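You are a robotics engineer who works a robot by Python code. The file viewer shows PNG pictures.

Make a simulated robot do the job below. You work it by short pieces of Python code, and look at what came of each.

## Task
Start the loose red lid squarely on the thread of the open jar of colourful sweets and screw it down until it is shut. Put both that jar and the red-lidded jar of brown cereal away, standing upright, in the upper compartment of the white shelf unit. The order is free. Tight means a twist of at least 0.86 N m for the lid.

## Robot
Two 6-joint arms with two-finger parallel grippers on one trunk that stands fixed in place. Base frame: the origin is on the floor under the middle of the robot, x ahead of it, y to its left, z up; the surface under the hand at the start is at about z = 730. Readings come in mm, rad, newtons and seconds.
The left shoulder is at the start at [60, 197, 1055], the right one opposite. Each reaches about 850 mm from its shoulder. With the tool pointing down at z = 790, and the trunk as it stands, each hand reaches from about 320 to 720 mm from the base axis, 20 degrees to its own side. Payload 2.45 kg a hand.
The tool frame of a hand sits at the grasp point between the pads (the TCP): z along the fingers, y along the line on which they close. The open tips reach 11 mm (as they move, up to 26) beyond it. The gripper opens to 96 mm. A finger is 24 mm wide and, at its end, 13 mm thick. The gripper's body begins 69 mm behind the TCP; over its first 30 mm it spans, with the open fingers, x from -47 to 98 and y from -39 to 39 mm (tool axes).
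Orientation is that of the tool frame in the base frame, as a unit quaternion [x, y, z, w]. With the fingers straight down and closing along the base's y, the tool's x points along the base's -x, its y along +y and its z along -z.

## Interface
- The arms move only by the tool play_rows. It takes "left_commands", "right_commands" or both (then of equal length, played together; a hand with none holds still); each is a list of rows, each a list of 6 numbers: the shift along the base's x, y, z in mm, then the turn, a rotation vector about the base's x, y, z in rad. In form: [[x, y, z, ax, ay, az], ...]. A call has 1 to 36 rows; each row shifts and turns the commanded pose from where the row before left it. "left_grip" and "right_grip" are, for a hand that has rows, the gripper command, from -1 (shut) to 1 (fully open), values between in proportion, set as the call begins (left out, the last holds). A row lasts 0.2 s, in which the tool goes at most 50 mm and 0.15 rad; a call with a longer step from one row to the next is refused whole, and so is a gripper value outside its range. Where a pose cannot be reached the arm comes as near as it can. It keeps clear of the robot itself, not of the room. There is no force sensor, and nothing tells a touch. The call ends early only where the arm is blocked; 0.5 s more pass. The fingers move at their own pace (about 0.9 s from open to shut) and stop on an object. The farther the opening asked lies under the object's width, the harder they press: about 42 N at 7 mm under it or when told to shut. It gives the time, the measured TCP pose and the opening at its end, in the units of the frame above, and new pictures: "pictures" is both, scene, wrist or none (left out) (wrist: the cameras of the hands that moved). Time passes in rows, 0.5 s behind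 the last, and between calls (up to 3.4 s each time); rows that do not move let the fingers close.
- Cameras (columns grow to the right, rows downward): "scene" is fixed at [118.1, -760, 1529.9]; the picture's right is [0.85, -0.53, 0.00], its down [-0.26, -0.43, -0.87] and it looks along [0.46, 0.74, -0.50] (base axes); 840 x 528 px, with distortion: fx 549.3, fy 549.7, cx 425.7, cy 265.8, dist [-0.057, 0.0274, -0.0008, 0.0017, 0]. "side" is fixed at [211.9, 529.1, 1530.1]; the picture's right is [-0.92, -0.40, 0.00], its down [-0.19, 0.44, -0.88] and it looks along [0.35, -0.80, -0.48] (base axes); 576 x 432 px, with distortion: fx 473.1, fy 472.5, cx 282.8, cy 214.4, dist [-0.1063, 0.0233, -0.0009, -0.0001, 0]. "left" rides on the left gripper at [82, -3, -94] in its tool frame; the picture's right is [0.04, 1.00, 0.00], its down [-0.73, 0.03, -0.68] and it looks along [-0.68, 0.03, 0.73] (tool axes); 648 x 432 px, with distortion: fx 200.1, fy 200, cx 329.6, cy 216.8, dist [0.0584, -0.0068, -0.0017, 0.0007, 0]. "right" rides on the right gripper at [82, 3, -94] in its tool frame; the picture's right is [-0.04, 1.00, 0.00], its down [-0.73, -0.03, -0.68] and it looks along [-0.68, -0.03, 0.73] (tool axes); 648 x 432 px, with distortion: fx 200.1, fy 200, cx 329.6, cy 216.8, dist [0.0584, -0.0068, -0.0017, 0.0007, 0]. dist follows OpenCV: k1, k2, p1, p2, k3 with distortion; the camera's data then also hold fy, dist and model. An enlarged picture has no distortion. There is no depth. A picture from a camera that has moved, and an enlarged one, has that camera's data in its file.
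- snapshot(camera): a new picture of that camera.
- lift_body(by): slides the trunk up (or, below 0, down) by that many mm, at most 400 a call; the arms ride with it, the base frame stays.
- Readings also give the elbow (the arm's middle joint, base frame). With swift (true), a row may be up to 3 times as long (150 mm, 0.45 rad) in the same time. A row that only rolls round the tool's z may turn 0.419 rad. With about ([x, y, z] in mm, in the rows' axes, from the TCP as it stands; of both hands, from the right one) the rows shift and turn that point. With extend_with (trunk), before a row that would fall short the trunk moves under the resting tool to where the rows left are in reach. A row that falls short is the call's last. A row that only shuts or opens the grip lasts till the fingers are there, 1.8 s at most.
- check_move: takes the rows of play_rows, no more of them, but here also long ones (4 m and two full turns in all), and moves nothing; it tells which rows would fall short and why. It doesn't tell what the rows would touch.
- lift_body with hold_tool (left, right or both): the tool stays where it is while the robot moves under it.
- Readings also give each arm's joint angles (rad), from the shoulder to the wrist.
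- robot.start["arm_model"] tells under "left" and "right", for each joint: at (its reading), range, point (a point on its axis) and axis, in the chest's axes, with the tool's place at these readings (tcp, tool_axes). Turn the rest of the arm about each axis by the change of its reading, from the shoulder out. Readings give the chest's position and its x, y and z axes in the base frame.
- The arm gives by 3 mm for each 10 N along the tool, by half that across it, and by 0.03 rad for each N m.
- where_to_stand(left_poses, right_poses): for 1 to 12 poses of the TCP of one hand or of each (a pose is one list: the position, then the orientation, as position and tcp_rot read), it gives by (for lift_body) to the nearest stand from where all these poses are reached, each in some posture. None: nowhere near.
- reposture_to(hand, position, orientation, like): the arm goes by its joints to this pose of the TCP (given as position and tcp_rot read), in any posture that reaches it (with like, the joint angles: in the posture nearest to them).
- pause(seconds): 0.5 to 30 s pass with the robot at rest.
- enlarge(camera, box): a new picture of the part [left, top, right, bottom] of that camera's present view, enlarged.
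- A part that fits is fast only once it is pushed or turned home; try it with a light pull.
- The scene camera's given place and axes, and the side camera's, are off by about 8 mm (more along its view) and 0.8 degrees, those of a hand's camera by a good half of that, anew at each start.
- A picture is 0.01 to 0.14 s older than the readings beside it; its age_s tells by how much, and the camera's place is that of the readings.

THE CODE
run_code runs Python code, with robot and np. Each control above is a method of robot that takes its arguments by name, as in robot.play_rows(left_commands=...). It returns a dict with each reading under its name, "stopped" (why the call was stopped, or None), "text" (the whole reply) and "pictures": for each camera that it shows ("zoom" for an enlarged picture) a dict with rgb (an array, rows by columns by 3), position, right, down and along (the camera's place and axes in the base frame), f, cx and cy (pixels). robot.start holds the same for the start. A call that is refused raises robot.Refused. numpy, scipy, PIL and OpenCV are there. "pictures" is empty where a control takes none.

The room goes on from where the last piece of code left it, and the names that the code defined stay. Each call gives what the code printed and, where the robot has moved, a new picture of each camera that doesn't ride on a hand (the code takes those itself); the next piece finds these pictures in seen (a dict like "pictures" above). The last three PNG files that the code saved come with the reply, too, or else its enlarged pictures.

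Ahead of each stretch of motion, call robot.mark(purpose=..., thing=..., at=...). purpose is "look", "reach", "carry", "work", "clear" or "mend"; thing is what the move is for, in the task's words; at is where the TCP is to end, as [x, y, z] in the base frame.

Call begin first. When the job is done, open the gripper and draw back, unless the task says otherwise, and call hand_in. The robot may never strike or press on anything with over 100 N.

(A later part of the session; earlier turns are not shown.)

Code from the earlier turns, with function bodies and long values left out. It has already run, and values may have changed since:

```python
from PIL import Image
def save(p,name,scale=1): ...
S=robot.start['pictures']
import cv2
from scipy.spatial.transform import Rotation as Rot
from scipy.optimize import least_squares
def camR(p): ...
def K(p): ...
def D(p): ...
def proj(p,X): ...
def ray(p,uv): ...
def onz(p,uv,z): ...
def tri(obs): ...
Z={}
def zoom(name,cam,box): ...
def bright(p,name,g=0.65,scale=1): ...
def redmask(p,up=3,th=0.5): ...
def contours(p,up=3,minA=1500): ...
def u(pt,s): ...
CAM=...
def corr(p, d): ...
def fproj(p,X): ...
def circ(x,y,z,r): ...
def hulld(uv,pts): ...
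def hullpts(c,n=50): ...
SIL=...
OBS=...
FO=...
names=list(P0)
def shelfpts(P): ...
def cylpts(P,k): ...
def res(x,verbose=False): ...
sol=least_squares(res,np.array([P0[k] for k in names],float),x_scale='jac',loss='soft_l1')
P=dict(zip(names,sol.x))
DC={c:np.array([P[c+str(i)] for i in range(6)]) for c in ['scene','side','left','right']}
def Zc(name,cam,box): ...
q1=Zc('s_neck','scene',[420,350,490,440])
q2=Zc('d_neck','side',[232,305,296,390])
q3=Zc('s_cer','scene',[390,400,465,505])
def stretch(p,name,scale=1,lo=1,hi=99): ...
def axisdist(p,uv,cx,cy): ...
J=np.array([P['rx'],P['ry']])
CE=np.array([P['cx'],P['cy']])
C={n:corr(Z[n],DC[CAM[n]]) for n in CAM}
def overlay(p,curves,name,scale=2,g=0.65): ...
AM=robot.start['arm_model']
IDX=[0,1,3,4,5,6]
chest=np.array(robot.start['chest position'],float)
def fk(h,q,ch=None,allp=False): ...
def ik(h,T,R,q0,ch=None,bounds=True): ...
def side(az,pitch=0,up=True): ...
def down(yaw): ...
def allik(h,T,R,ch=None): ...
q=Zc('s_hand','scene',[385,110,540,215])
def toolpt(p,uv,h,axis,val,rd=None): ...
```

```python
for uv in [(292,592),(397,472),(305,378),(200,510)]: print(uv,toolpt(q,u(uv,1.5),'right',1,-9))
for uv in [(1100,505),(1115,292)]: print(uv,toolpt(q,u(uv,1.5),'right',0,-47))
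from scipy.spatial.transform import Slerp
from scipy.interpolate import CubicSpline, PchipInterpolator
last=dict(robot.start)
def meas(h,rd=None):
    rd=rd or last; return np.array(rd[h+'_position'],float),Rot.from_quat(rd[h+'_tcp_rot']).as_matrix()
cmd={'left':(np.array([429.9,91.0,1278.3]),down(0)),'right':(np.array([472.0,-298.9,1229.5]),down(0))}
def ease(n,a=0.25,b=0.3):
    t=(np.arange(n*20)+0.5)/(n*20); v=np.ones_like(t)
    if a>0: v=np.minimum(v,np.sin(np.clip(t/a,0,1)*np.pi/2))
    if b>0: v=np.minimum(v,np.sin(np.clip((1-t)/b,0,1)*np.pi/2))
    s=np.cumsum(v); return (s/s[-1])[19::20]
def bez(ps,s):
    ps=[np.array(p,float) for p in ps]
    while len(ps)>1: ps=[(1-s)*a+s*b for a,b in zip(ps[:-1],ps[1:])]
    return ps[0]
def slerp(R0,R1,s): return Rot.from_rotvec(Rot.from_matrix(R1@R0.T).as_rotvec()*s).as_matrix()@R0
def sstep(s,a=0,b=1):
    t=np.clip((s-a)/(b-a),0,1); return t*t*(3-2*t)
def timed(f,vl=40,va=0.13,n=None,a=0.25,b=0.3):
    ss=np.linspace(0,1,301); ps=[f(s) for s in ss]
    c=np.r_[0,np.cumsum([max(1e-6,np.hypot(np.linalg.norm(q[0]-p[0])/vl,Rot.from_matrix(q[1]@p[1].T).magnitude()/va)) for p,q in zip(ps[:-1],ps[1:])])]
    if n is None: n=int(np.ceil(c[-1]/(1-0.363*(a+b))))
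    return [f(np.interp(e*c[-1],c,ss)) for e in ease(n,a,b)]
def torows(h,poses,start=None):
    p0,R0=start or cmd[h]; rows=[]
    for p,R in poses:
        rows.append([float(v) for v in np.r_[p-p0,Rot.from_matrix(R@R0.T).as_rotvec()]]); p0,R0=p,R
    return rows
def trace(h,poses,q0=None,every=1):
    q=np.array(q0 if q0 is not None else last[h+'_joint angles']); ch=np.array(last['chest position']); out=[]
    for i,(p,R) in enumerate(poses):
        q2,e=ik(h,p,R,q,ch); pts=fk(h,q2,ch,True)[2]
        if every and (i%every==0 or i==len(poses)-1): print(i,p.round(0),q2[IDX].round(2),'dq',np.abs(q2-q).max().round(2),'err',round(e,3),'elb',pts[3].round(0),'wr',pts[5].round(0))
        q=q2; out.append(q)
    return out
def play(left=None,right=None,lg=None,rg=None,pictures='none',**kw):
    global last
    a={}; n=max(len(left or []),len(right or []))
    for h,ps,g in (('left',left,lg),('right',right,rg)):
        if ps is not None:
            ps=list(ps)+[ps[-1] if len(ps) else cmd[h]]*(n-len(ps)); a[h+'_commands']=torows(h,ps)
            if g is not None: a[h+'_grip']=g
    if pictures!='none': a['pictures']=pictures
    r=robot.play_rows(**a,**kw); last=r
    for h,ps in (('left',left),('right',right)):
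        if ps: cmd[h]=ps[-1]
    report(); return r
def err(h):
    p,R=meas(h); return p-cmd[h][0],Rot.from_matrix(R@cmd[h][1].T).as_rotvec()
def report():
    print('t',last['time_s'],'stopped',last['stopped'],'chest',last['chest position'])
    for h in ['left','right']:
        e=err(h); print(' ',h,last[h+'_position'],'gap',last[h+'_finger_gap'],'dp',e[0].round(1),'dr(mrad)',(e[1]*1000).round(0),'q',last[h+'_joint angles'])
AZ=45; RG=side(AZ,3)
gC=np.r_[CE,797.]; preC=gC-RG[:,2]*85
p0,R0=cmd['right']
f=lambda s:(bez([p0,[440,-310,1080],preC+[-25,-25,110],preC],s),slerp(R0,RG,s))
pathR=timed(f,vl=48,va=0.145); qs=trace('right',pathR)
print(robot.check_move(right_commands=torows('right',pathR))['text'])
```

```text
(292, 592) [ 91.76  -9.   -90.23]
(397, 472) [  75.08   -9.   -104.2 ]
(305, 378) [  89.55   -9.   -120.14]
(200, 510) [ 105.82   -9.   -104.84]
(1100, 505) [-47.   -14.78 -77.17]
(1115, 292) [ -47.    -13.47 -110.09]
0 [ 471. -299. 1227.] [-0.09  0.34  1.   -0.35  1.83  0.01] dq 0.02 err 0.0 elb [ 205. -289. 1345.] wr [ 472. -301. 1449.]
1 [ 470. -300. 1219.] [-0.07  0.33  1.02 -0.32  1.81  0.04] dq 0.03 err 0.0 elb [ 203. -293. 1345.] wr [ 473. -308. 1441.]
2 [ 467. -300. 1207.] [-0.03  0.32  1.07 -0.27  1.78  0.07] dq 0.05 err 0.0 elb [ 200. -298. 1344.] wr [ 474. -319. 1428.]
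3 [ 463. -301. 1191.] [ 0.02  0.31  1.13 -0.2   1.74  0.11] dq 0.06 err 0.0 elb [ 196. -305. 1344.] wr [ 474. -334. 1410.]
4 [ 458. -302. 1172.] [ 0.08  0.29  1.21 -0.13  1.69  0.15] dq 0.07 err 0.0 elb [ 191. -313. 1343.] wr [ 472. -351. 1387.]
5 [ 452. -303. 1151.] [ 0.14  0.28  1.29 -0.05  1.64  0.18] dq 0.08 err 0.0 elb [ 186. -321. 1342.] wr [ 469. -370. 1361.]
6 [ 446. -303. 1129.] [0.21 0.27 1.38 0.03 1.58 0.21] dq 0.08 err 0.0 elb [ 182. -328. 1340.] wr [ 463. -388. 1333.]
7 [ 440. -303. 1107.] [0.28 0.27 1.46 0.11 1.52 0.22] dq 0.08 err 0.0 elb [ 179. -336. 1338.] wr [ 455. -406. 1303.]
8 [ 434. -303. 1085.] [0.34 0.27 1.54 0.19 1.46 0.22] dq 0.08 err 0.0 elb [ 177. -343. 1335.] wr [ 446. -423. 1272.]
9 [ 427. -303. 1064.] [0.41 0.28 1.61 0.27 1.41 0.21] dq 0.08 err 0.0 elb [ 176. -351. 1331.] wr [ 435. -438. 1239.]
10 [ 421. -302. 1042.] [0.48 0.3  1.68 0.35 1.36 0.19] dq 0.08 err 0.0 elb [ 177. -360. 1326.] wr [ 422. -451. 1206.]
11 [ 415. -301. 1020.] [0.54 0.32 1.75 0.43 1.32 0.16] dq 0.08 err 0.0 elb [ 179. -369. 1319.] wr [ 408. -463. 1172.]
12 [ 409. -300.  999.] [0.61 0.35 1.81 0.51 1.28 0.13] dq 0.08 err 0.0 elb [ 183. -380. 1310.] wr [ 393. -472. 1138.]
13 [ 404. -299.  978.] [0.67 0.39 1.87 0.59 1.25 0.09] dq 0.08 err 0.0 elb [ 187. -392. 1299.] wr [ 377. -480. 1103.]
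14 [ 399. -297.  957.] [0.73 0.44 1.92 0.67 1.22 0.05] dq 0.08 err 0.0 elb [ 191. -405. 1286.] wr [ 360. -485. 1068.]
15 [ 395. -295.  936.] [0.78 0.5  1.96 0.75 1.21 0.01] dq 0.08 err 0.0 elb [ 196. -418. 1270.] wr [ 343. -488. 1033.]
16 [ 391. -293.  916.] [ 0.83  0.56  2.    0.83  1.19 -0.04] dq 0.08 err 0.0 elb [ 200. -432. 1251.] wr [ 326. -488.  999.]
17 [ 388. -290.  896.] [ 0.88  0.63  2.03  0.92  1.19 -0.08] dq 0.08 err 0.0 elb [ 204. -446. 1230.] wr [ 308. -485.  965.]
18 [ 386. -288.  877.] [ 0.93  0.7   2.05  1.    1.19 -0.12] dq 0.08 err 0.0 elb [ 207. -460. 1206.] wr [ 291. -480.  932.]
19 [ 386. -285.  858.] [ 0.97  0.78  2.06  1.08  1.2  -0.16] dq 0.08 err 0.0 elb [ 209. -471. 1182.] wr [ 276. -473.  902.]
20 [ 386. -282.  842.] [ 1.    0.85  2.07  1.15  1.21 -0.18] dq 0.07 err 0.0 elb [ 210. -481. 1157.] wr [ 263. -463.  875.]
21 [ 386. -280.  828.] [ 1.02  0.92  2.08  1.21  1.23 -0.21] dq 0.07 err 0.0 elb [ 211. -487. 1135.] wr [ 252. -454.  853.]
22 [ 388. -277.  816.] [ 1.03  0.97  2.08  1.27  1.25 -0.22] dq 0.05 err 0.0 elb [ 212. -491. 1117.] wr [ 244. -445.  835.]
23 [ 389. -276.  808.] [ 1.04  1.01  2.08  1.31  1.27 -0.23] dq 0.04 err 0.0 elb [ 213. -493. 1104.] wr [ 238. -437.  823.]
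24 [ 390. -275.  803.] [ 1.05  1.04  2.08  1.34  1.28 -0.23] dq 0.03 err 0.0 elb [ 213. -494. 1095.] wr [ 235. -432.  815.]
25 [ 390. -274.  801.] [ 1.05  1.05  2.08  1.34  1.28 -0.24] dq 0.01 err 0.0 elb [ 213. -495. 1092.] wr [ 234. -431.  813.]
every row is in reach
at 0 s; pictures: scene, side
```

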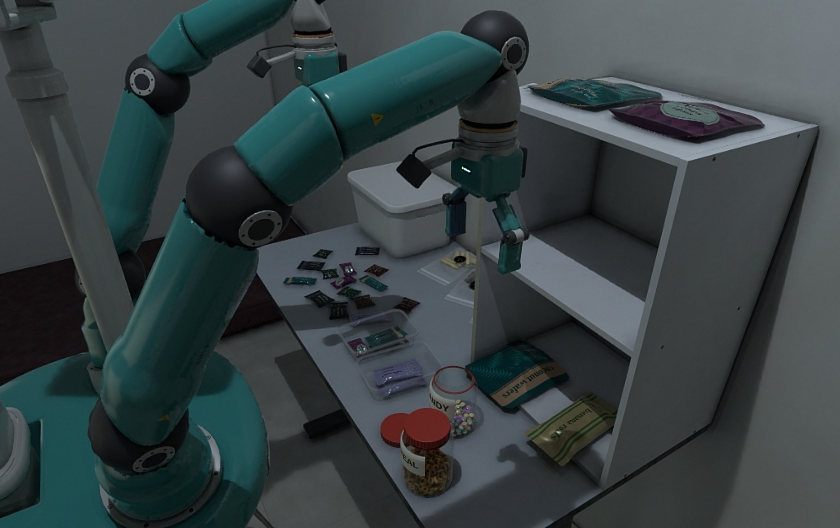

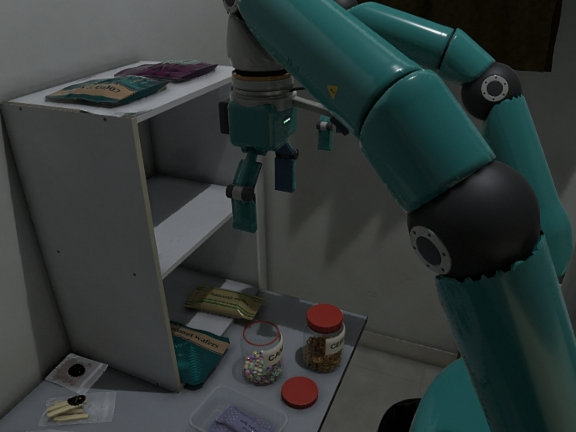

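```python
w=onz(C['right0'],[u((445,320),2),u((310,30),2)],0); print('wall foot',w)
assert w[:,1].max()<-700
robot.mark(purpose='reach',thing='red-lidded jar of brown cereal',at=[float(v) for v in gC])
r=play(right=pathR,rg=1,pictures='wrist')
pr=corr(r['pictures']['right'],DC['right'])
overlay(pr,[circ(*CE,P['cz'],37.8),circ(*CE,P['cz']-14,37.8),circ(*CE,738,44.5),circ(*CE,797,44.5),circ(*CE,828,44.5)],'a.png')
```

```text
wall foot [[ 1040.03 -1076.75     0.  ]
 [  349.46 -1080.38     0.  ]]
t 6.2 stopped None chest [0.9, 0.2, 1053.5]
  left [429.8, 91.4, 1278.1] gap 96.1 dp [-0.1  0.4 -0.2] dr(mrad) [-2.  0.  0.] q [-0.602, 0.449, 0.0, 0.901, -0.311, 1.979, 0.504]
  right [390.4, -273.5, 802.0] gap 96.1 dp [-0.1  0.7  0.6] dr(mrad) [-2. -1.  1.] q [1.049, 1.037, 0.0, 2.084, 1.346, 1.278, -0.237]
at 6 s; pictures: scene, side, a.png
```

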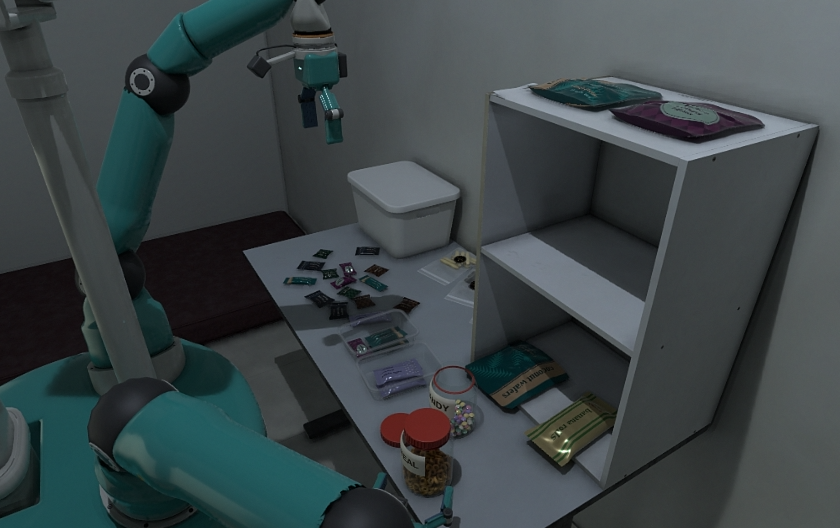

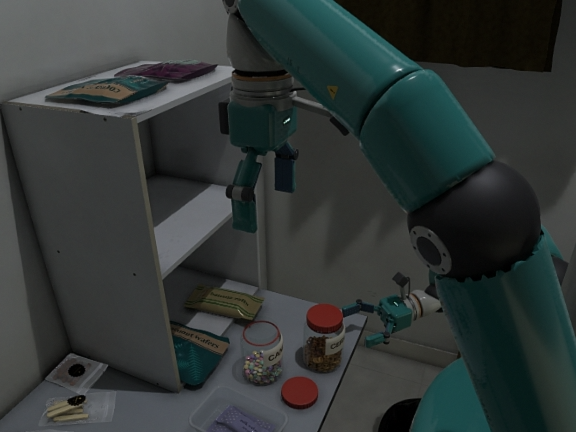

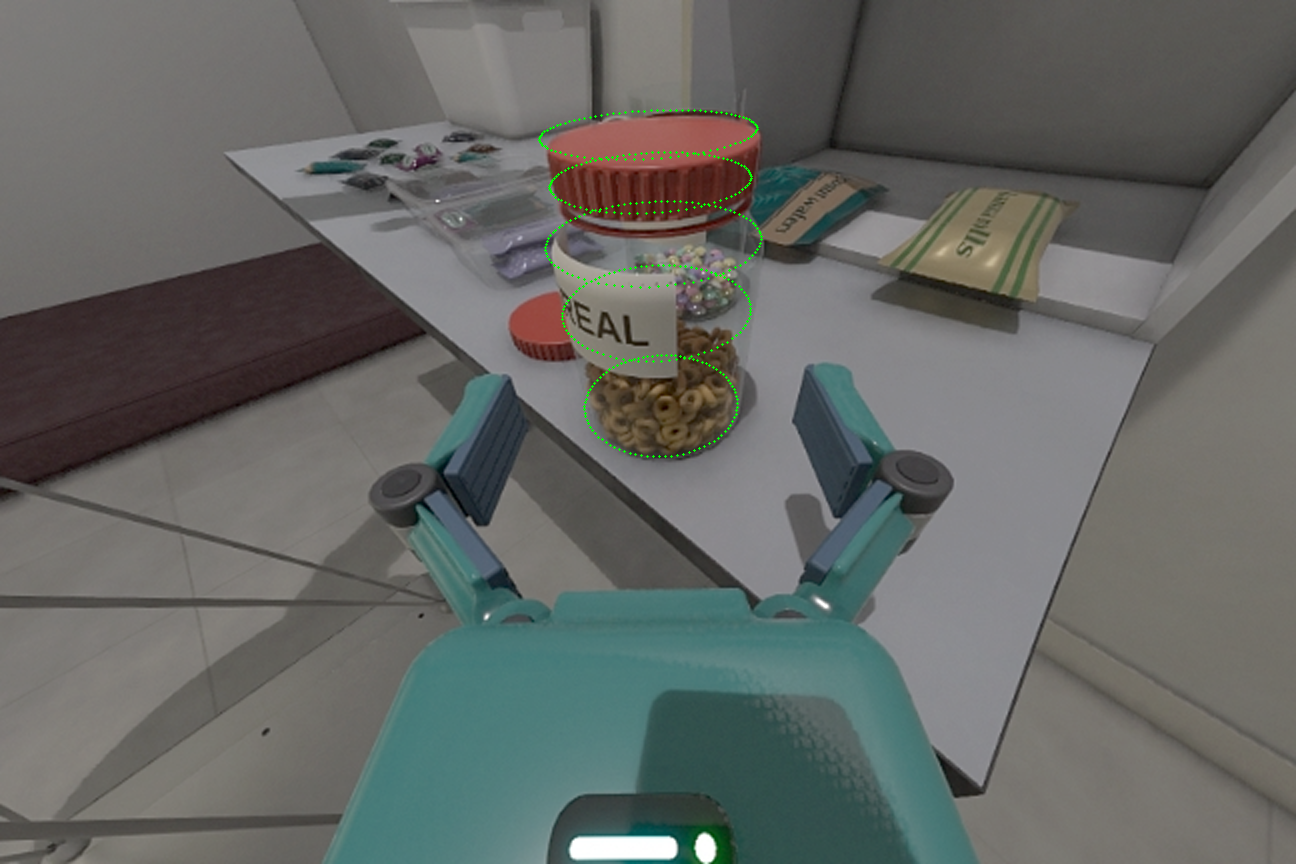

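```python
rd1=last
Z['r1']=r['pictures']['right'];CAM['r1']='right'
qa=Zc('r1_j','right',[240,40,420,240]); qb=Zc('r1_w','right',[380,40,620,410]); qc=Zc('d1_f','side',[325,275,425,360])
bright(qa,'a.png',scale=2);bright(qb,'b.png',scale=2);bright(qc,'c.png',scale=2)
```

```text
at 6 s; pictures: a.png, b.png, c.png
```

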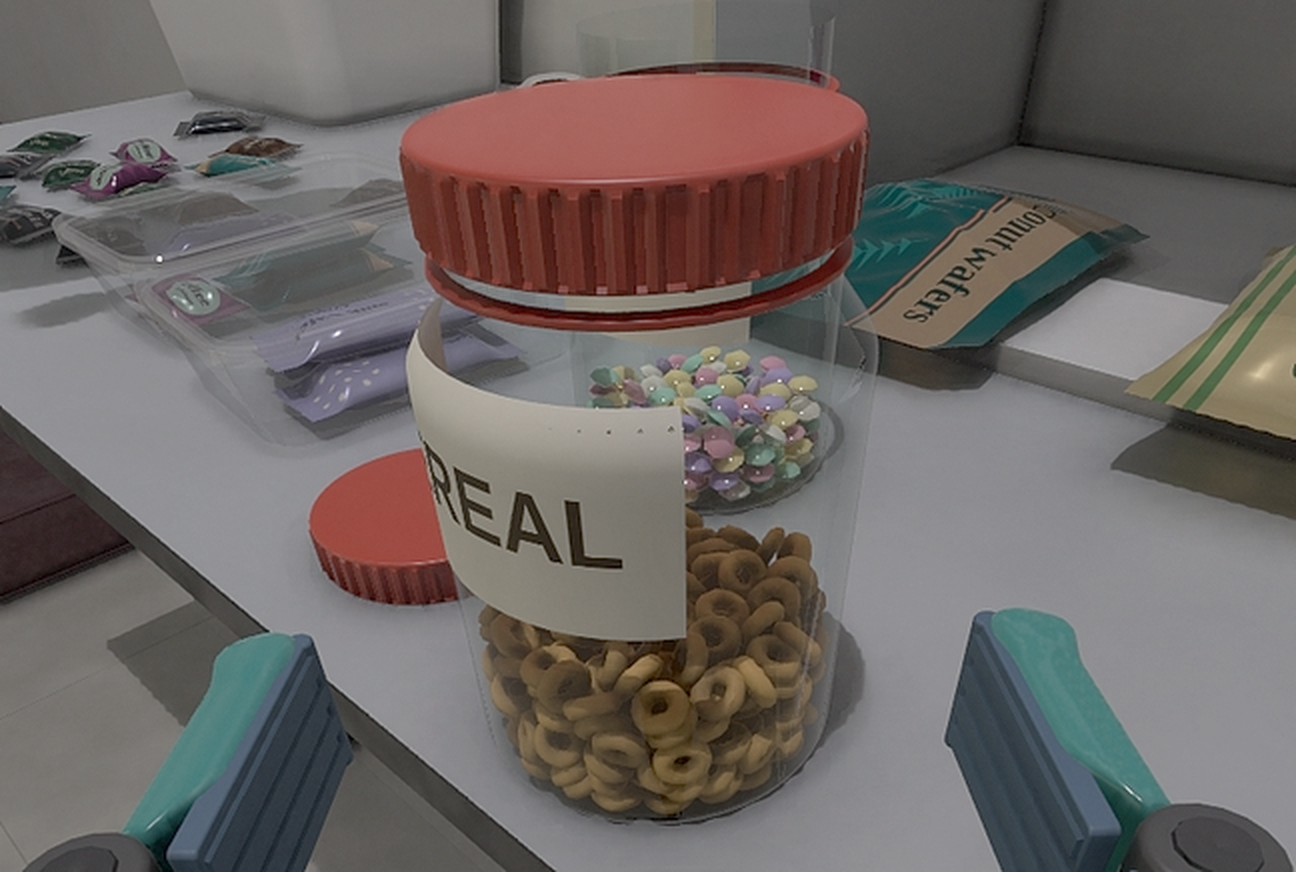

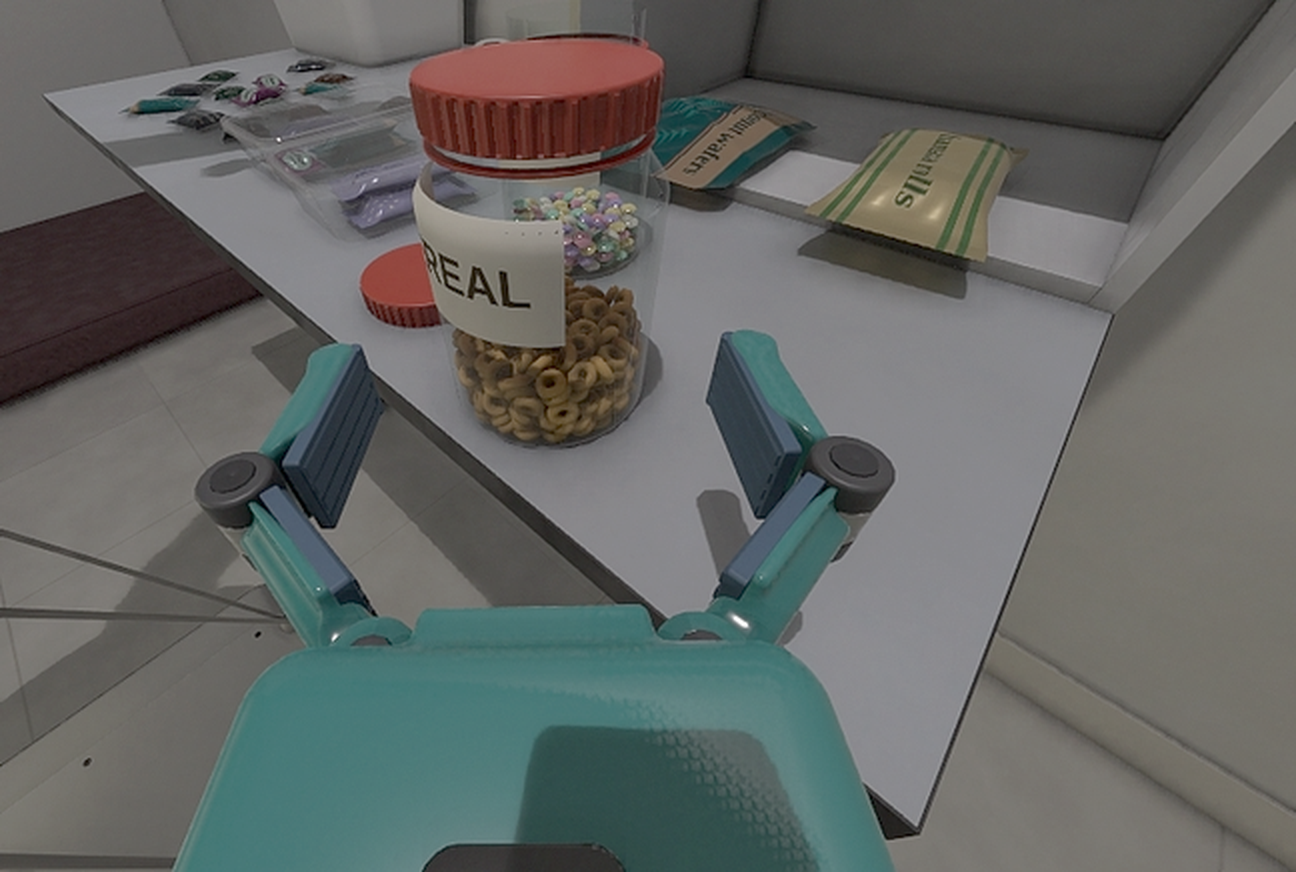

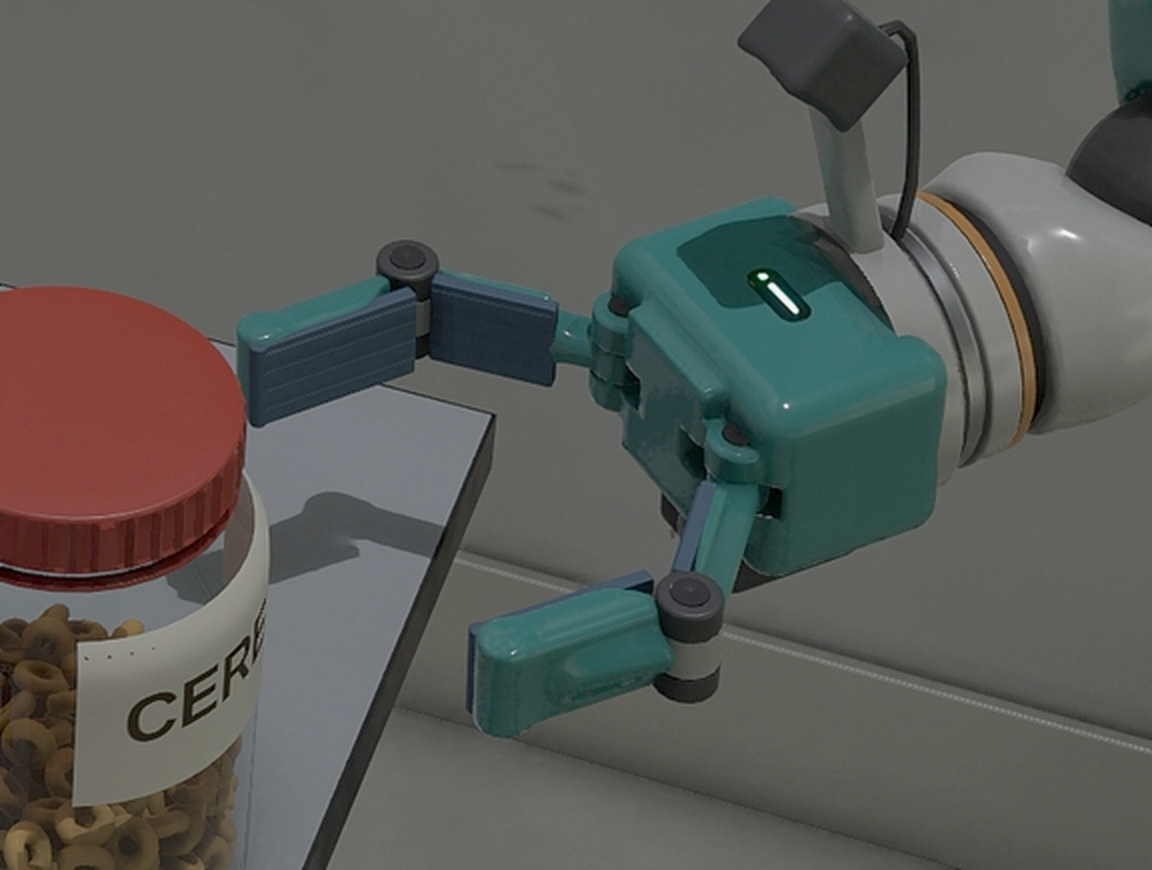

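```python
RD={0:robot.start,1:rd1}
ST={n:0 for n in CAM}
for n in ['r1','r1_j','r1_w','d1_f']: ST[n]=1
cs=contours(Z['r1_j'],minA=800)
for c in cs: print(c.min(0),c.max(0),len(c))
allc=np.vstack(cs)
cc=[c for c in cs if c[:,0].max()>400 and c[:,1].min()<60][0]
sel=cc[((cc[:,0]<270)&(cc[:,1]<110)&(cc[:,1]>20))|((cc[:,0]>421)&(cc[:,1]>50)&(cc[:,1]<108))]
cl=[c for c in cs if c[:,0].min()<160 and c[:,1].min()>200][0]
SIL+= [('r1_j','cer',sel[::15]),('r1_j','lid',cl[cl[:,0]<205][::15])]
OBS+=[('r1_w','TC',u((920,828),2)),('d1_f','TC',u((494,415),2)),('r1_w','FRB',u((1112,314),2)),('r1_w','P4',u((806,210),2)),('r1_w','P3',u((986,262),2)),
 ('r1_j','L1',u((681,407),2)),('s_cer','L1',u((816,567),2)),('r1_j','L2',u((686,637),2)),('s_cer','L2',u((814,761),2)),
 ('r1_w','TL',u((44,95),2)),('left0','TL',u((1249,114),2))]
FO+=[('d1_f','right','cap',1,1,u((407,258),2)),('d1_f','right','cap',1,-1,u((688,592),2)),('d1_f','right','tip',-1,1,u((263,426),2)),('d1_f','right','tip',1,1,u((264,346),2)),('d1_f','right','base',-1,1,u((414,371),2))]
PP={k:v for k,v in P.items() if not k.startswith('eleft') and not k.startswith('eright')}
PP.update(L1x=430,L1y=-254,L1z=828,L2x=430,L2y=-254,L2z=785,tlx=395,tly=800)
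def addstate(s,hands=('left','right')):
    for h in hands:
        for i in range(6): PP.setdefault(f'e{h}{s}_{i}',0.)
addstate(0);addstate(1,['right'])
def hpose(P,h,s):
    T,R=meas(h,RD[s]); e=np.array([P.get(f'e{h}{s}_{i}',0.) for i in range(6)])
    return T+e[:3],Rot.from_rotvec(e[3:]).as_matrix()@R
def getcam(P,n):
    c=CAM[n]; d=np.array([P[c+str(i)] for i in range(6)]); p=dict(Z[n])
    if c in('left','right'):
        T,R=hpose(P,c,ST[n]); p['position']=T+R@HC[c][0]; p['right'],p['down'],p['along']=HC[c][1]@R.T
    return corr(p,d)
# nominal hand camera mounts
def mount(h,p,rd):
    T,R=meas(h,rd); return R.T@(p['position']-T),camR(p)@R
print(mount('right',S['right'],robot.start),mount('right',Z['r1'],rd1),mount('left',S['left'],robot.start),sep='\n')
```

```text
[154.33 224.  ] [228.   301.67] 691
[199.67  31.67] [434.33 165.  ] 2070
(array([ 81. ,   0.9, -93.6]), array([[-0.04,  1.  , -0.  ],
       [-0.73, -0.03, -0.68],
       [-0.68, -0.03,  0.73]]))
(array([ 82.29,   2.7 , -94.66]), array([[-0.04,  1.  , -0.  ],
       [-0.73, -0.03, -0.68],
       [-0.68, -0.03,  0.73]]))
(array([ 84.1 ,  -4.49, -94.09]), array([[ 0.04,  1.  , -0.  ],
       [-0.73,  0.03, -0.68],
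       [-0.68,  0.03,  0.73]]))
at 6 s; pictures: none, as the robot has not moved
```

```python
def orth(R):
    U,_,Vt=np.linalg.svd(R); return U@Vt
HC={'right':(np.array([82.,3,-94]),orth(mount('right',Z['r1'],rd1)[1])),'left':(np.array([82.,-3,-94]),orth(mount('left',S['left'],robot.start)[1]))}
EXTRA=[]
def res2(x,verbose=False):
    P=dict(zip(names,x)); need=set([o[0] for o in OBS]+[o[0] for o in FO]+[o[0] for o in SIL])
    C={n:getcam(P,n) for n in need}
    r=[]; pts=shelfpts(P)
    for k in ['L1','L2']: pts[k]=np.array([P[k+'x'],P[k+'y'],P[k+'z']])
    pts['TL']=np.array([P['tlx'],P['tly'],P['z0']])
    for n,k,uv in OBS:
        e=fproj(C[n],pts[k])[0]-uv; r+=list(e/(0.6 if n.endswith('0') else 3.0 if k in('BRM','BLM','BRB','BRT','BLT') else 1.0))
        if verbose and np.abs(e).max()>1.5: print(n,k,e)
    for n,h,kind,sx,sy,uv in FO:
        L={'tip':(sx*P['pw'],sy*48,P['zt']),'base':(sx*P['pw'],sy*48,P['zb']),'cap':(sx*P['kx'],sy*P['ky'],P['kz'])}[kind]
        T,R=hpose(P,h,ST[n]); e=fproj(C[n],T+R@L)[0]-uv; r+=list(e/(1.0 if kind=='cap' else 2.0))
        if verbose and np.abs(e).max()>1.5: print(n,kind,sx,sy,e)
    for n,k,cp in SIL:
        e=hulld(fproj(C[n],cylpts(P,k)),cp); r+=list(e/1.5)
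        if verbose: print(n,k,'sil',e.mean().round(2),e.std().round(2))
    for c in ['scene','side','left','right']:
        d=np.array([P[c+str(i)] for i in range(6)]); s=(8,0.014) if c in('scene','side') else (5,0.008)
        r+=list(d[:3]/s[0])+list(d[3:]/s[1])
    for k in names:
        if k.startswith('eleft') or k.startswith('eright'): r.append(P[k]/(0.6 if int(k[-1])<3 else 0.002))
    r+=[(P['zt']-11)/0.5,(P['pw']-11.5)/1,(P['rh']-2)/1]
    return np.array(r)
def solve(verbose=True):
    global names,P,PP,DC,sol
    names=list(PP); sol=least_squares(res2,np.array([PP[k] for k in names],float),x_scale='jac',loss='soft_l1',max_nfev=40)
    P=dict(zip(names,sol.x)); PP=dict(P); res2(sol.x,verbose)
    sd=np.sqrt(np.diag(np.linalg.inv(sol.jac.T@sol.jac)))
    print(' '.join(f'{k}={v:.{3 if abs(s)<0.05 else 1}f}({s:.1g})' for (k,v),s in zip(P.items(),sd)))
    DC={c:np.array([P[c+str(i)] for i in range(6)]) for c in ['scene','side','left','right']}
solve()
```

```text
s_top BLT [-5.32 -0.12]
s_mid FLM [-0.24 -1.63]
s_mid BLM [1.64 0.8 ]
s_bot FRB [-2.16  0.4 ]
s_bot BRB [-1.09 -3.84]
d_top BRT [3.9  0.03]
l_sh BRM [3.54 0.09]
s_bot P4 [-2.22  0.17]
r_f tip -1 -1 [-1.25 -1.76]
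r_f tip -1 1 [ 0.46 -2.51]
r_f base -1 -1 [2.97 0.52]
r_f base -1 1 [-4.29  0.96]
l_f tip -1 -1 [-0.58 -2.39]
l_f tip -1 1 [-0.18 -2.27]
l_f base -1 -1 [2.79 0.91]
l_f base -1 1 [-3.23  1.6 ]
s_rf tip 1 1 [-1.87 -2.  ]
s_rf tip -1 1 [-2.87 -1.28]
s_rf base -1 1 [0.96 2.09]
d_lf tip 1 -1 [-1.   -1.96]
d1_f tip -1 1 [-2.44 -0.13]
d1_f tip 1 1 [-2.69  2.09]
d1_f base -1 1 [1.95 1.18]
zs rim sil -0.11 0.2
zd rim sil 0.18 0.3
zr rim sil 0.17 0.34
zl rim sil -0.26 0.31
zd lid sil 0.2 0.28
zr lid sil -0.05 0.66
zl lid sil -0.42 0.7
zs lid sil 0.12 0.44
zs cer sil 0.08 0.31
zd cer sil 0.1 0.38
zr cer sil -0.11 0.48
zl cer sil -0.11 0.14
r1_j cer sil 0.02 0.63
r1_j lid sil -0.06 0.29
sx=695.1(1) sy=-396.5(0.9) syaw=-0.001(0.002) W=395.1(1) Dp=300.5(2) H=588.4(1) hm=297.8(0.9) t=11.8(0.9) z0=730.9(1) tcx=395.7(0.8) tcy=-395.7(0.9) P1x=873.8(4) P1y=229.5(3) P1z=752.6(4) P2x=917.5(3) P2y=367.3(4) P2z=750.0(3) P3x=651.2(1) P3y=-334.7(0.9) P3z=756.3(1) P4x=641.9(1) P4y=-242.5(0.9) P4z=760.5(1) lx=461.1(0.6) ly=-99.4(0.6) lh=14.2(0.4) lr=37.6(0.1) cx=450.9(0.6) cy=-214.0(0.6) cz=860.3(0.7) cr=38.0(0.1) rx=560.4(0.6) ry=-129.5(0.6) rz=842.0(0.8) rr=37.7(0.2) rh=0.9(0.5) pw=11.5(0.2) zt=10.9(0.5) zb=-31.4(0.6) kx=12.7(0.3) ky=60.5(0.2) kz=-34.9(0.6) scene0=-2.3(1) scene1=-2.9(1) scene2=-2.9(2) scene3=-0.003(0.001) scene4=-0.008(0.002) scene5=-0.007(0.001) side0=-2.7(1) side1=8.0(1) side2=6.2(2) side3=0.004(0.001) side4=-0.003(0.001) side5=0.011(0.001) left0=-2.0(0.3) left1=-4.9(0.5) left2=5.6(0.6) left3=-0.002(0.002) left4=-0.000(0.002) left5=0.001(0.002) right0=1.1(0.3) right1=1.1(0.5) right2=-5.2(0.6) right3=-0.000(0.002) right4=-0.001(0.002) right5=-0.001(0.002) L1x=426.7(0.8) L1y=-247.3(0.9) L1z=830.1(1) L2x=424.3(1) L2y=-250.4(1) L2z=788.1(2) tlx=398.4(2) tly=779.8(3) eleft0_0=-0.2(0.6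) eleft0_1=0.2(0.6) eleft0_2=0.3(0.6) eleft0_3=0.001(0.002) eleft0_4=-0.000(0.002) eleft0_5=0.000(0.002) eright0_0=0.5(0.6) eright0_1=0.2(0.6) eright0_2=-1.1(0.8) eright0_3=0.001(0.002) eright0_4=-0.001(0.002) eright0_5=-0.001(0.002) eright1_0=-0.2(0.5) eright1_1=-0.5(0.6) eright1_2=0.4(0.7) eright1_3=0.001(0.002) eright1_4=0.000(0.002) eright1_5=-0.000(0.002)
at 6 s; pictures: none, as the robot has not moved
```

```python
J=np.array([P['rx'],P['ry']]); CE=np.array([P['cx'],P['cy']]); LD=np.array([P['lx'],P['ly']])
gC=np.r_[CE,796.]+RG[:,2]*2
p0=cmd['right'][0]
r=play(right=timed(lambda s:(p0+(gC-p0)*s,RG),n=6,a=0.4,b=0.5))
r=play(right=[cmd['right']],rg=-1,pictures='wrist')
pr=corr(r['pictures']['right'],DC['right'])
overlay(pr,[circ(*CE,P['cz'],37.8),circ(*CE,P['cz']-14,37.8),circ(*CE,736,44.5),circ(*CE,826,44.5)],'a.png')
```

```text
t 7.7 stopped None chest [1.0, 0.2, 1053.5]
  left [430.0, 91.4, 1278.1] gap 96.1 dp [ 0.1  0.4 -0.2] dr(mrad) [-2.  0.  0.] q [-0.602, 0.449, 0.0, 0.901, -0.311, 1.979, 0.504]
  right [452.2, -213.0, 796.3] gap 96.1 dp [-0.2 -0.4  0.4] dr(mrad) [-2. -1.  1.] q [0.808, 1.114, 0.0, 2.065, 1.602, 1.274, -0.297]
t 8.9 stopped None chest [0.7, 0.2, 1053.5]
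  left [429.6, 91.5, 1278.1] gap 96.1 dp [-0.3  0.5 -0.2] dr(mrad) [-2.  0.  0.] q [-0.602, 0.449, 0.0, 0.901, -0.311, 1.977, 0.504]
  right [451.8, -213.2, 796.5] gap 87.7 dp [-0.6 -0.6  0.6] dr(mrad) [-3.  0.  5.] q [0.808, 1.112, 0.0, 2.066, 1.6, 1.274, -0.295]
at 9 s; pictures: scene, side, a.png
```

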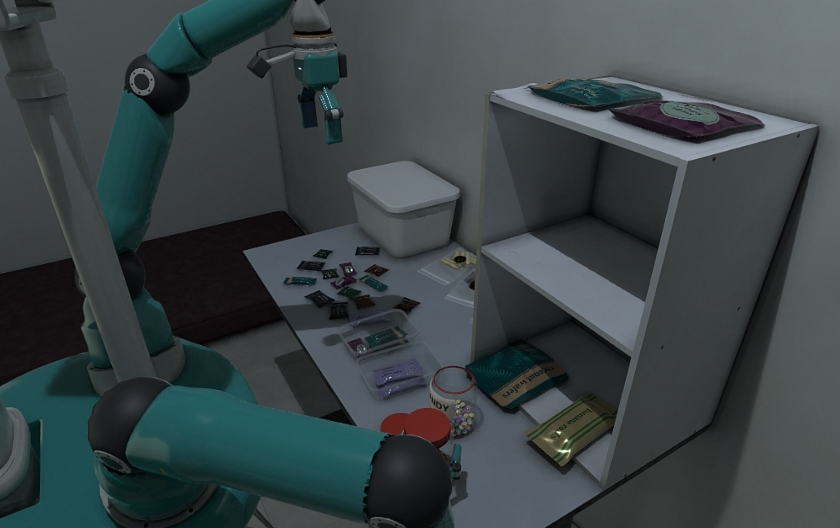

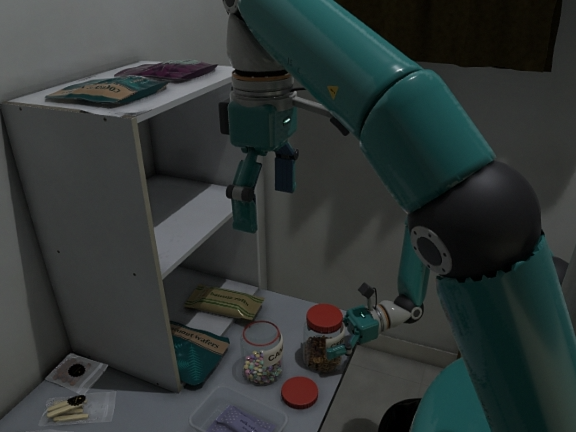

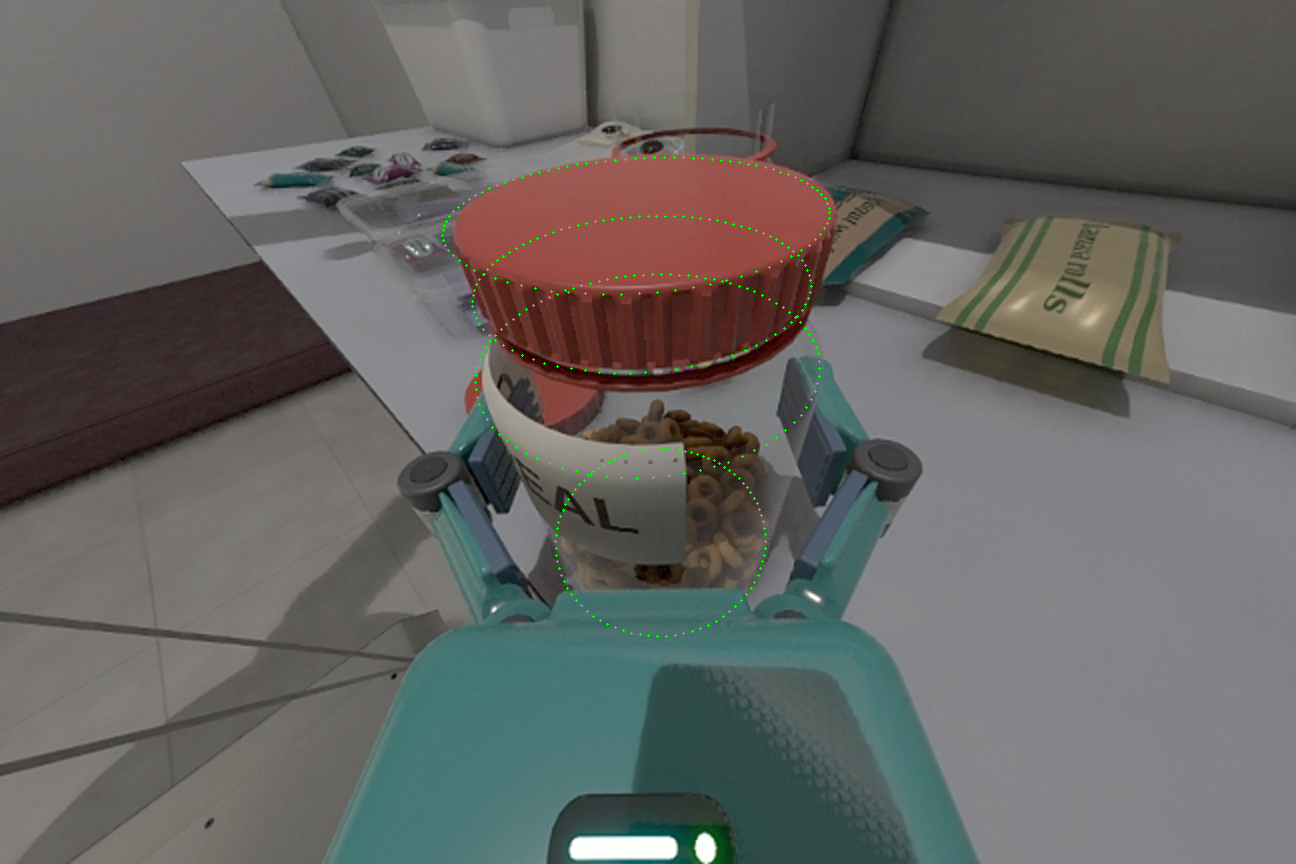

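```python
def handpts(gap=96):
    # spheres (x,y,z,r) in the tool frame
    yo=36.7-(96-gap)/2; adv=np.sqrt(51.8**2-yo**2)-36.5; s=[]
    for sy in(-1,1):
        for x in(-6,6):
            for z in(4,-6,-16,-26): s.append((x,sy*(gap/2+6.5),z+adv,7))
            s.append((x,sy*(gap/2+12.3),-35+adv,10)); s.append((x,sy*(23.5+yo/2),-53+adv/2,10))
    for x in(-18,0,18):
        for y in(-26,0,26):
            for z in(-84,-102): s.append((x,y,z,14))
    for y in(-8,8):
        for z in(-85,-102): s.append((-38,y,z,10))
    s+=[(91,0,-105,18),(65,0,-112,8),(45,0,-118,8),(0,0,-135,34),(0,0,-170,38),(0,0,-221,38)]
    return np.array(s,float)
def armsph(h,pose,q,gap=96):
    T,R=pose; hp=handpts(gap); out=[np.c_[hp[:,:3]@R.T+T,hp[:,3]]]
    pts=fk(h,q,np.array(last['chest position']),True)[2]
    for a,b,rr in [(pts[5],pts[4],42),(pts[4],pts[3],48),(pts[3],pts[1],55)]:
        out.append(np.c_[np.linspace(a,b,8),np.full(8,rr)])
    return np.vstack(out)
def boxd(s,lo,hi):
    d=np.maximum(np.array(lo)-s[:,:3],s[:,:3]-np.array(hi)); return (np.linalg.norm(np.maximum(d,0),axis=1)+np.minimum(d.max(1),0)-s[:,3]).min()
def cyld(s,c,r,z0,z1):
    d=np.c_[np.linalg.norm(s[:,:2]-c,axis=1)-r,np.maximum(z0-s[:,2],s[:,2]-z1)]; return (np.linalg.norm(np.maximum(d,0),axis=1)+np.minimum(d.max(1),0)-s[:,3]).min()
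BOX={'table':((395,-396,700),(996,780,731)),'wallR':((695,-397,731),(996,-385,1319)),'wallL':((695,-13.5,731),(996,-1,1319)),'board':((695,-397,1016),(996,-1,1029)),'top':((695,-397,1307),(996,-1,1319)),'tray':((440,-22,731),(615,230,780)),'bags':((638,-340,731),(800,-14,785))}
def jarsph(c,zb):
    a=np.linspace(0,2*np.pi,16,endpoint=False)
    return np.vstack([np.c_[c[0]+41.5*np.cos(a),c[1]+41.5*np.sin(a),np.full(16,zb+z),np.full(16,3.)] for z in(3,35,65,95,127)])
def clear(sets,cyls={}):
    o={k:min(boxd(s,*b) for s in sets) for k,b in BOX.items()}
    o.update({k:min(cyld(s,*c) for s in sets) for k,c in cyls.items()})
    return {k:int(round(v)) for k,v in o.items() if v<90}
def pair(a,b): return (np.linalg.norm(a[:,None,:3]-b[None,:,:3],axis=2)-a[:,None,3]-b[None,:,3]).min()
def sidef(a0,a1,s): return side(a0+(a1-a0)*s,3)
p0=cmd['right'][0]; ZB=P['z0']+P['hm']; dzJ=796.2-P['z0']
plC=np.array([787,-112,ZB+dzJ]); print(plC)
R25=side(25,3)
f=lambda s:(bez([p0,p0+[0,0,190],[500,-225,1150],[590,-200,1128],plC+[-45,-21,22],plC+[0,0,9]],s),sidef(45,25,sstep(s,0.05,0.8)))
pathC=timed(f,vl=40,a=0.3,b=0.4); qs=trace('right',pathC,every=2)
A=[armsph('right',p,q,88) for p,q in zip(pathC,qs)]; Jr=[jarsph(p[0][:2],p[0][2]-dzJ) for p in pathC]
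cy={'sweets':(J,45,731,857)}
print('arm',clear(A,cy)); print('jar',clear(Jr[3:],cy)); print('jar bottom over board',[(int(p[0][0]),int(p[0][2]-dzJ-ZB)) for p in pathC])
L=armsph('left',cmd['left'],last['left_joint angles']); print('to left',min(pair(a,L) for a in A),min(pair(a,L) for a in Jr))
print(robot.check_move(right_commands=torows('right',pathC))['text'])
```

```text
[ 787.   -112.   1093.96]
0 [ 452. -213.  801.] [ 0.8   1.11  2.07  1.61  1.28 -0.3 ] dq 0.01 err 0.0 elb [ 279. -451. 1087.] wr [ 296. -369.  812.]
2 [ 453. -213.  837.] [ 0.78  1.    2.16  1.63  1.28 -0.27] dq 0.07 err 0.0 elb [ 275. -447. 1124.] wr [ 297. -369.  848.]
4 [ 459. -214.  900.] [ 0.72  0.8   2.27  1.67  1.27 -0.19] dq 0.11 err 0.0 elb [ 260. -432. 1189.] wr [ 301. -369.  912.]
6 [ 473. -214.  973.] [ 0.62  0.57  2.35  1.75  1.24 -0.04] dq 0.11 err 0.0 elb [ 232. -403. 1259.] wr [ 311. -364.  985.]
8 [ 502. -211. 1041.] [0.49 0.39 2.34 1.88 1.15 0.13] dq 0.08 err 0.0 elb [ 200. -369. 1308.] wr [ 330. -350. 1053.]
10 [ 550. -201. 1091.] [0.32 0.31 2.25 2.07 1.   0.22] dq 0.1 err 0.0 elb [ 190. -343. 1329.] wr [ 366. -323. 1103.]
12 [ 614. -182. 1114.] [0.17 0.38 2.08 2.28 0.84 0.19] dq 0.11 err 0.0 elb [ 216. -323. 1325.] wr [ 420. -287. 1126.]
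14 [ 682. -157. 1117.] [0.06 0.53 1.85 2.42 0.73 0.16] dq 0.12 err 0.0 elb [ 260. -301. 1305.] wr [ 482. -252. 1129.]
16 [ 738. -134. 1112.] [0.01 0.69 1.61 2.43 0.64 0.2 ] dq 0.12 err 0.0 elb [ 300. -280. 1276.] wr [ 537. -227. 1123.]
18 [ 774. -118. 1106.] [-0.02  0.8   1.42  2.4   0.57  0.26] dq 0.08 err 0.0 elb [ 325. -264. 1251.] wr [ 574. -211. 1118.]
20 [ 787. -112. 1103.] [-0.02  0.84  1.35  2.38  0.54  0.29] dq 0.02 err 0.0 elb [ 334. -258. 1241.] wr [ 586. -206. 1115.]
arm {'table': 26, 'wallL': 42, 'board': 30, 'top': 87, 'sweets': 79}
jar {'table': 70, 'wallL': 54, 'board': 9, 'sweets': 42}
jar bottom over board [(452, -293), (452, -279), (453, -257), (455, -227), (458, -193), (464, -157), (473, -120), (485, -85), (502, -52), (523, -24), (550, -2), (581, 11), (614, 20), (648, 23), (681, 23), (711, 20), (737, 17), (758, 14), (774, 11), (783, 9), (787, 8)]
to left 234.51601256649343 243.4073493815001
every row is in reach
at 9 s; pictures: scene, side
```

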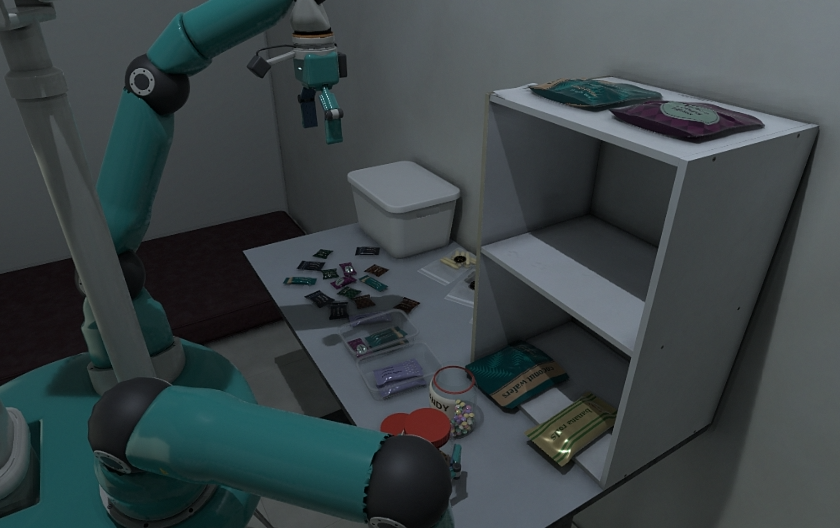

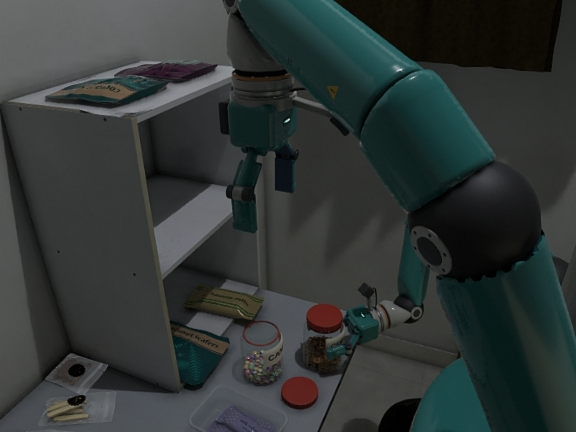

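```python
robot.mark(purpose='carry',thing='red-lidded jar of brown cereal',at=[float(v) for v in plC])
r=play(right=pathC,pictures='wrist')
pr=corr(r['pictures']['right'],DC['right'])
T,R=meas('right'); c=T-2*R[:,2]
overlay(pr,[circ(*c[:2],T[2]-dzJ+129.4,37.8),circ(*c[:2],T[2]-dzJ+115.2,37.8)],'a.png')
qa=Zc('s2','scene',[470,170,620,300]); overlay(qa,[circ(*c[:2],T[2]-dzJ+129.4,37.8),circ(*c[:2],T[2]-dzJ+5,44.5),np.linspace(shelfpts(P)['FRM'],shelfpts(P)['FLM'],80)],'b.png',scale=1.5)
```

```text
t 13.4 stopped None chest [1.2, 0.2, 1053.5]
  left [430.2, 91.4, 1278.0] gap 96.1 dp [ 0.3  0.4 -0.3] dr(mrad) [-2.  0.  0.] q [-0.602, 0.449, 0.0, 0.901, -0.311, 1.977, 0.504]
  right [787.8, -112.5, 1104.6] gap 0.3 dp [ 0.8 -0.5  1.6] dr(mrad) [ 2.  3. -0.] q [-0.024, 0.838, 0.0, 1.349, 2.375, 0.539, 0.295]
at 13 s; pictures: scene, side, a.png, b.png
```

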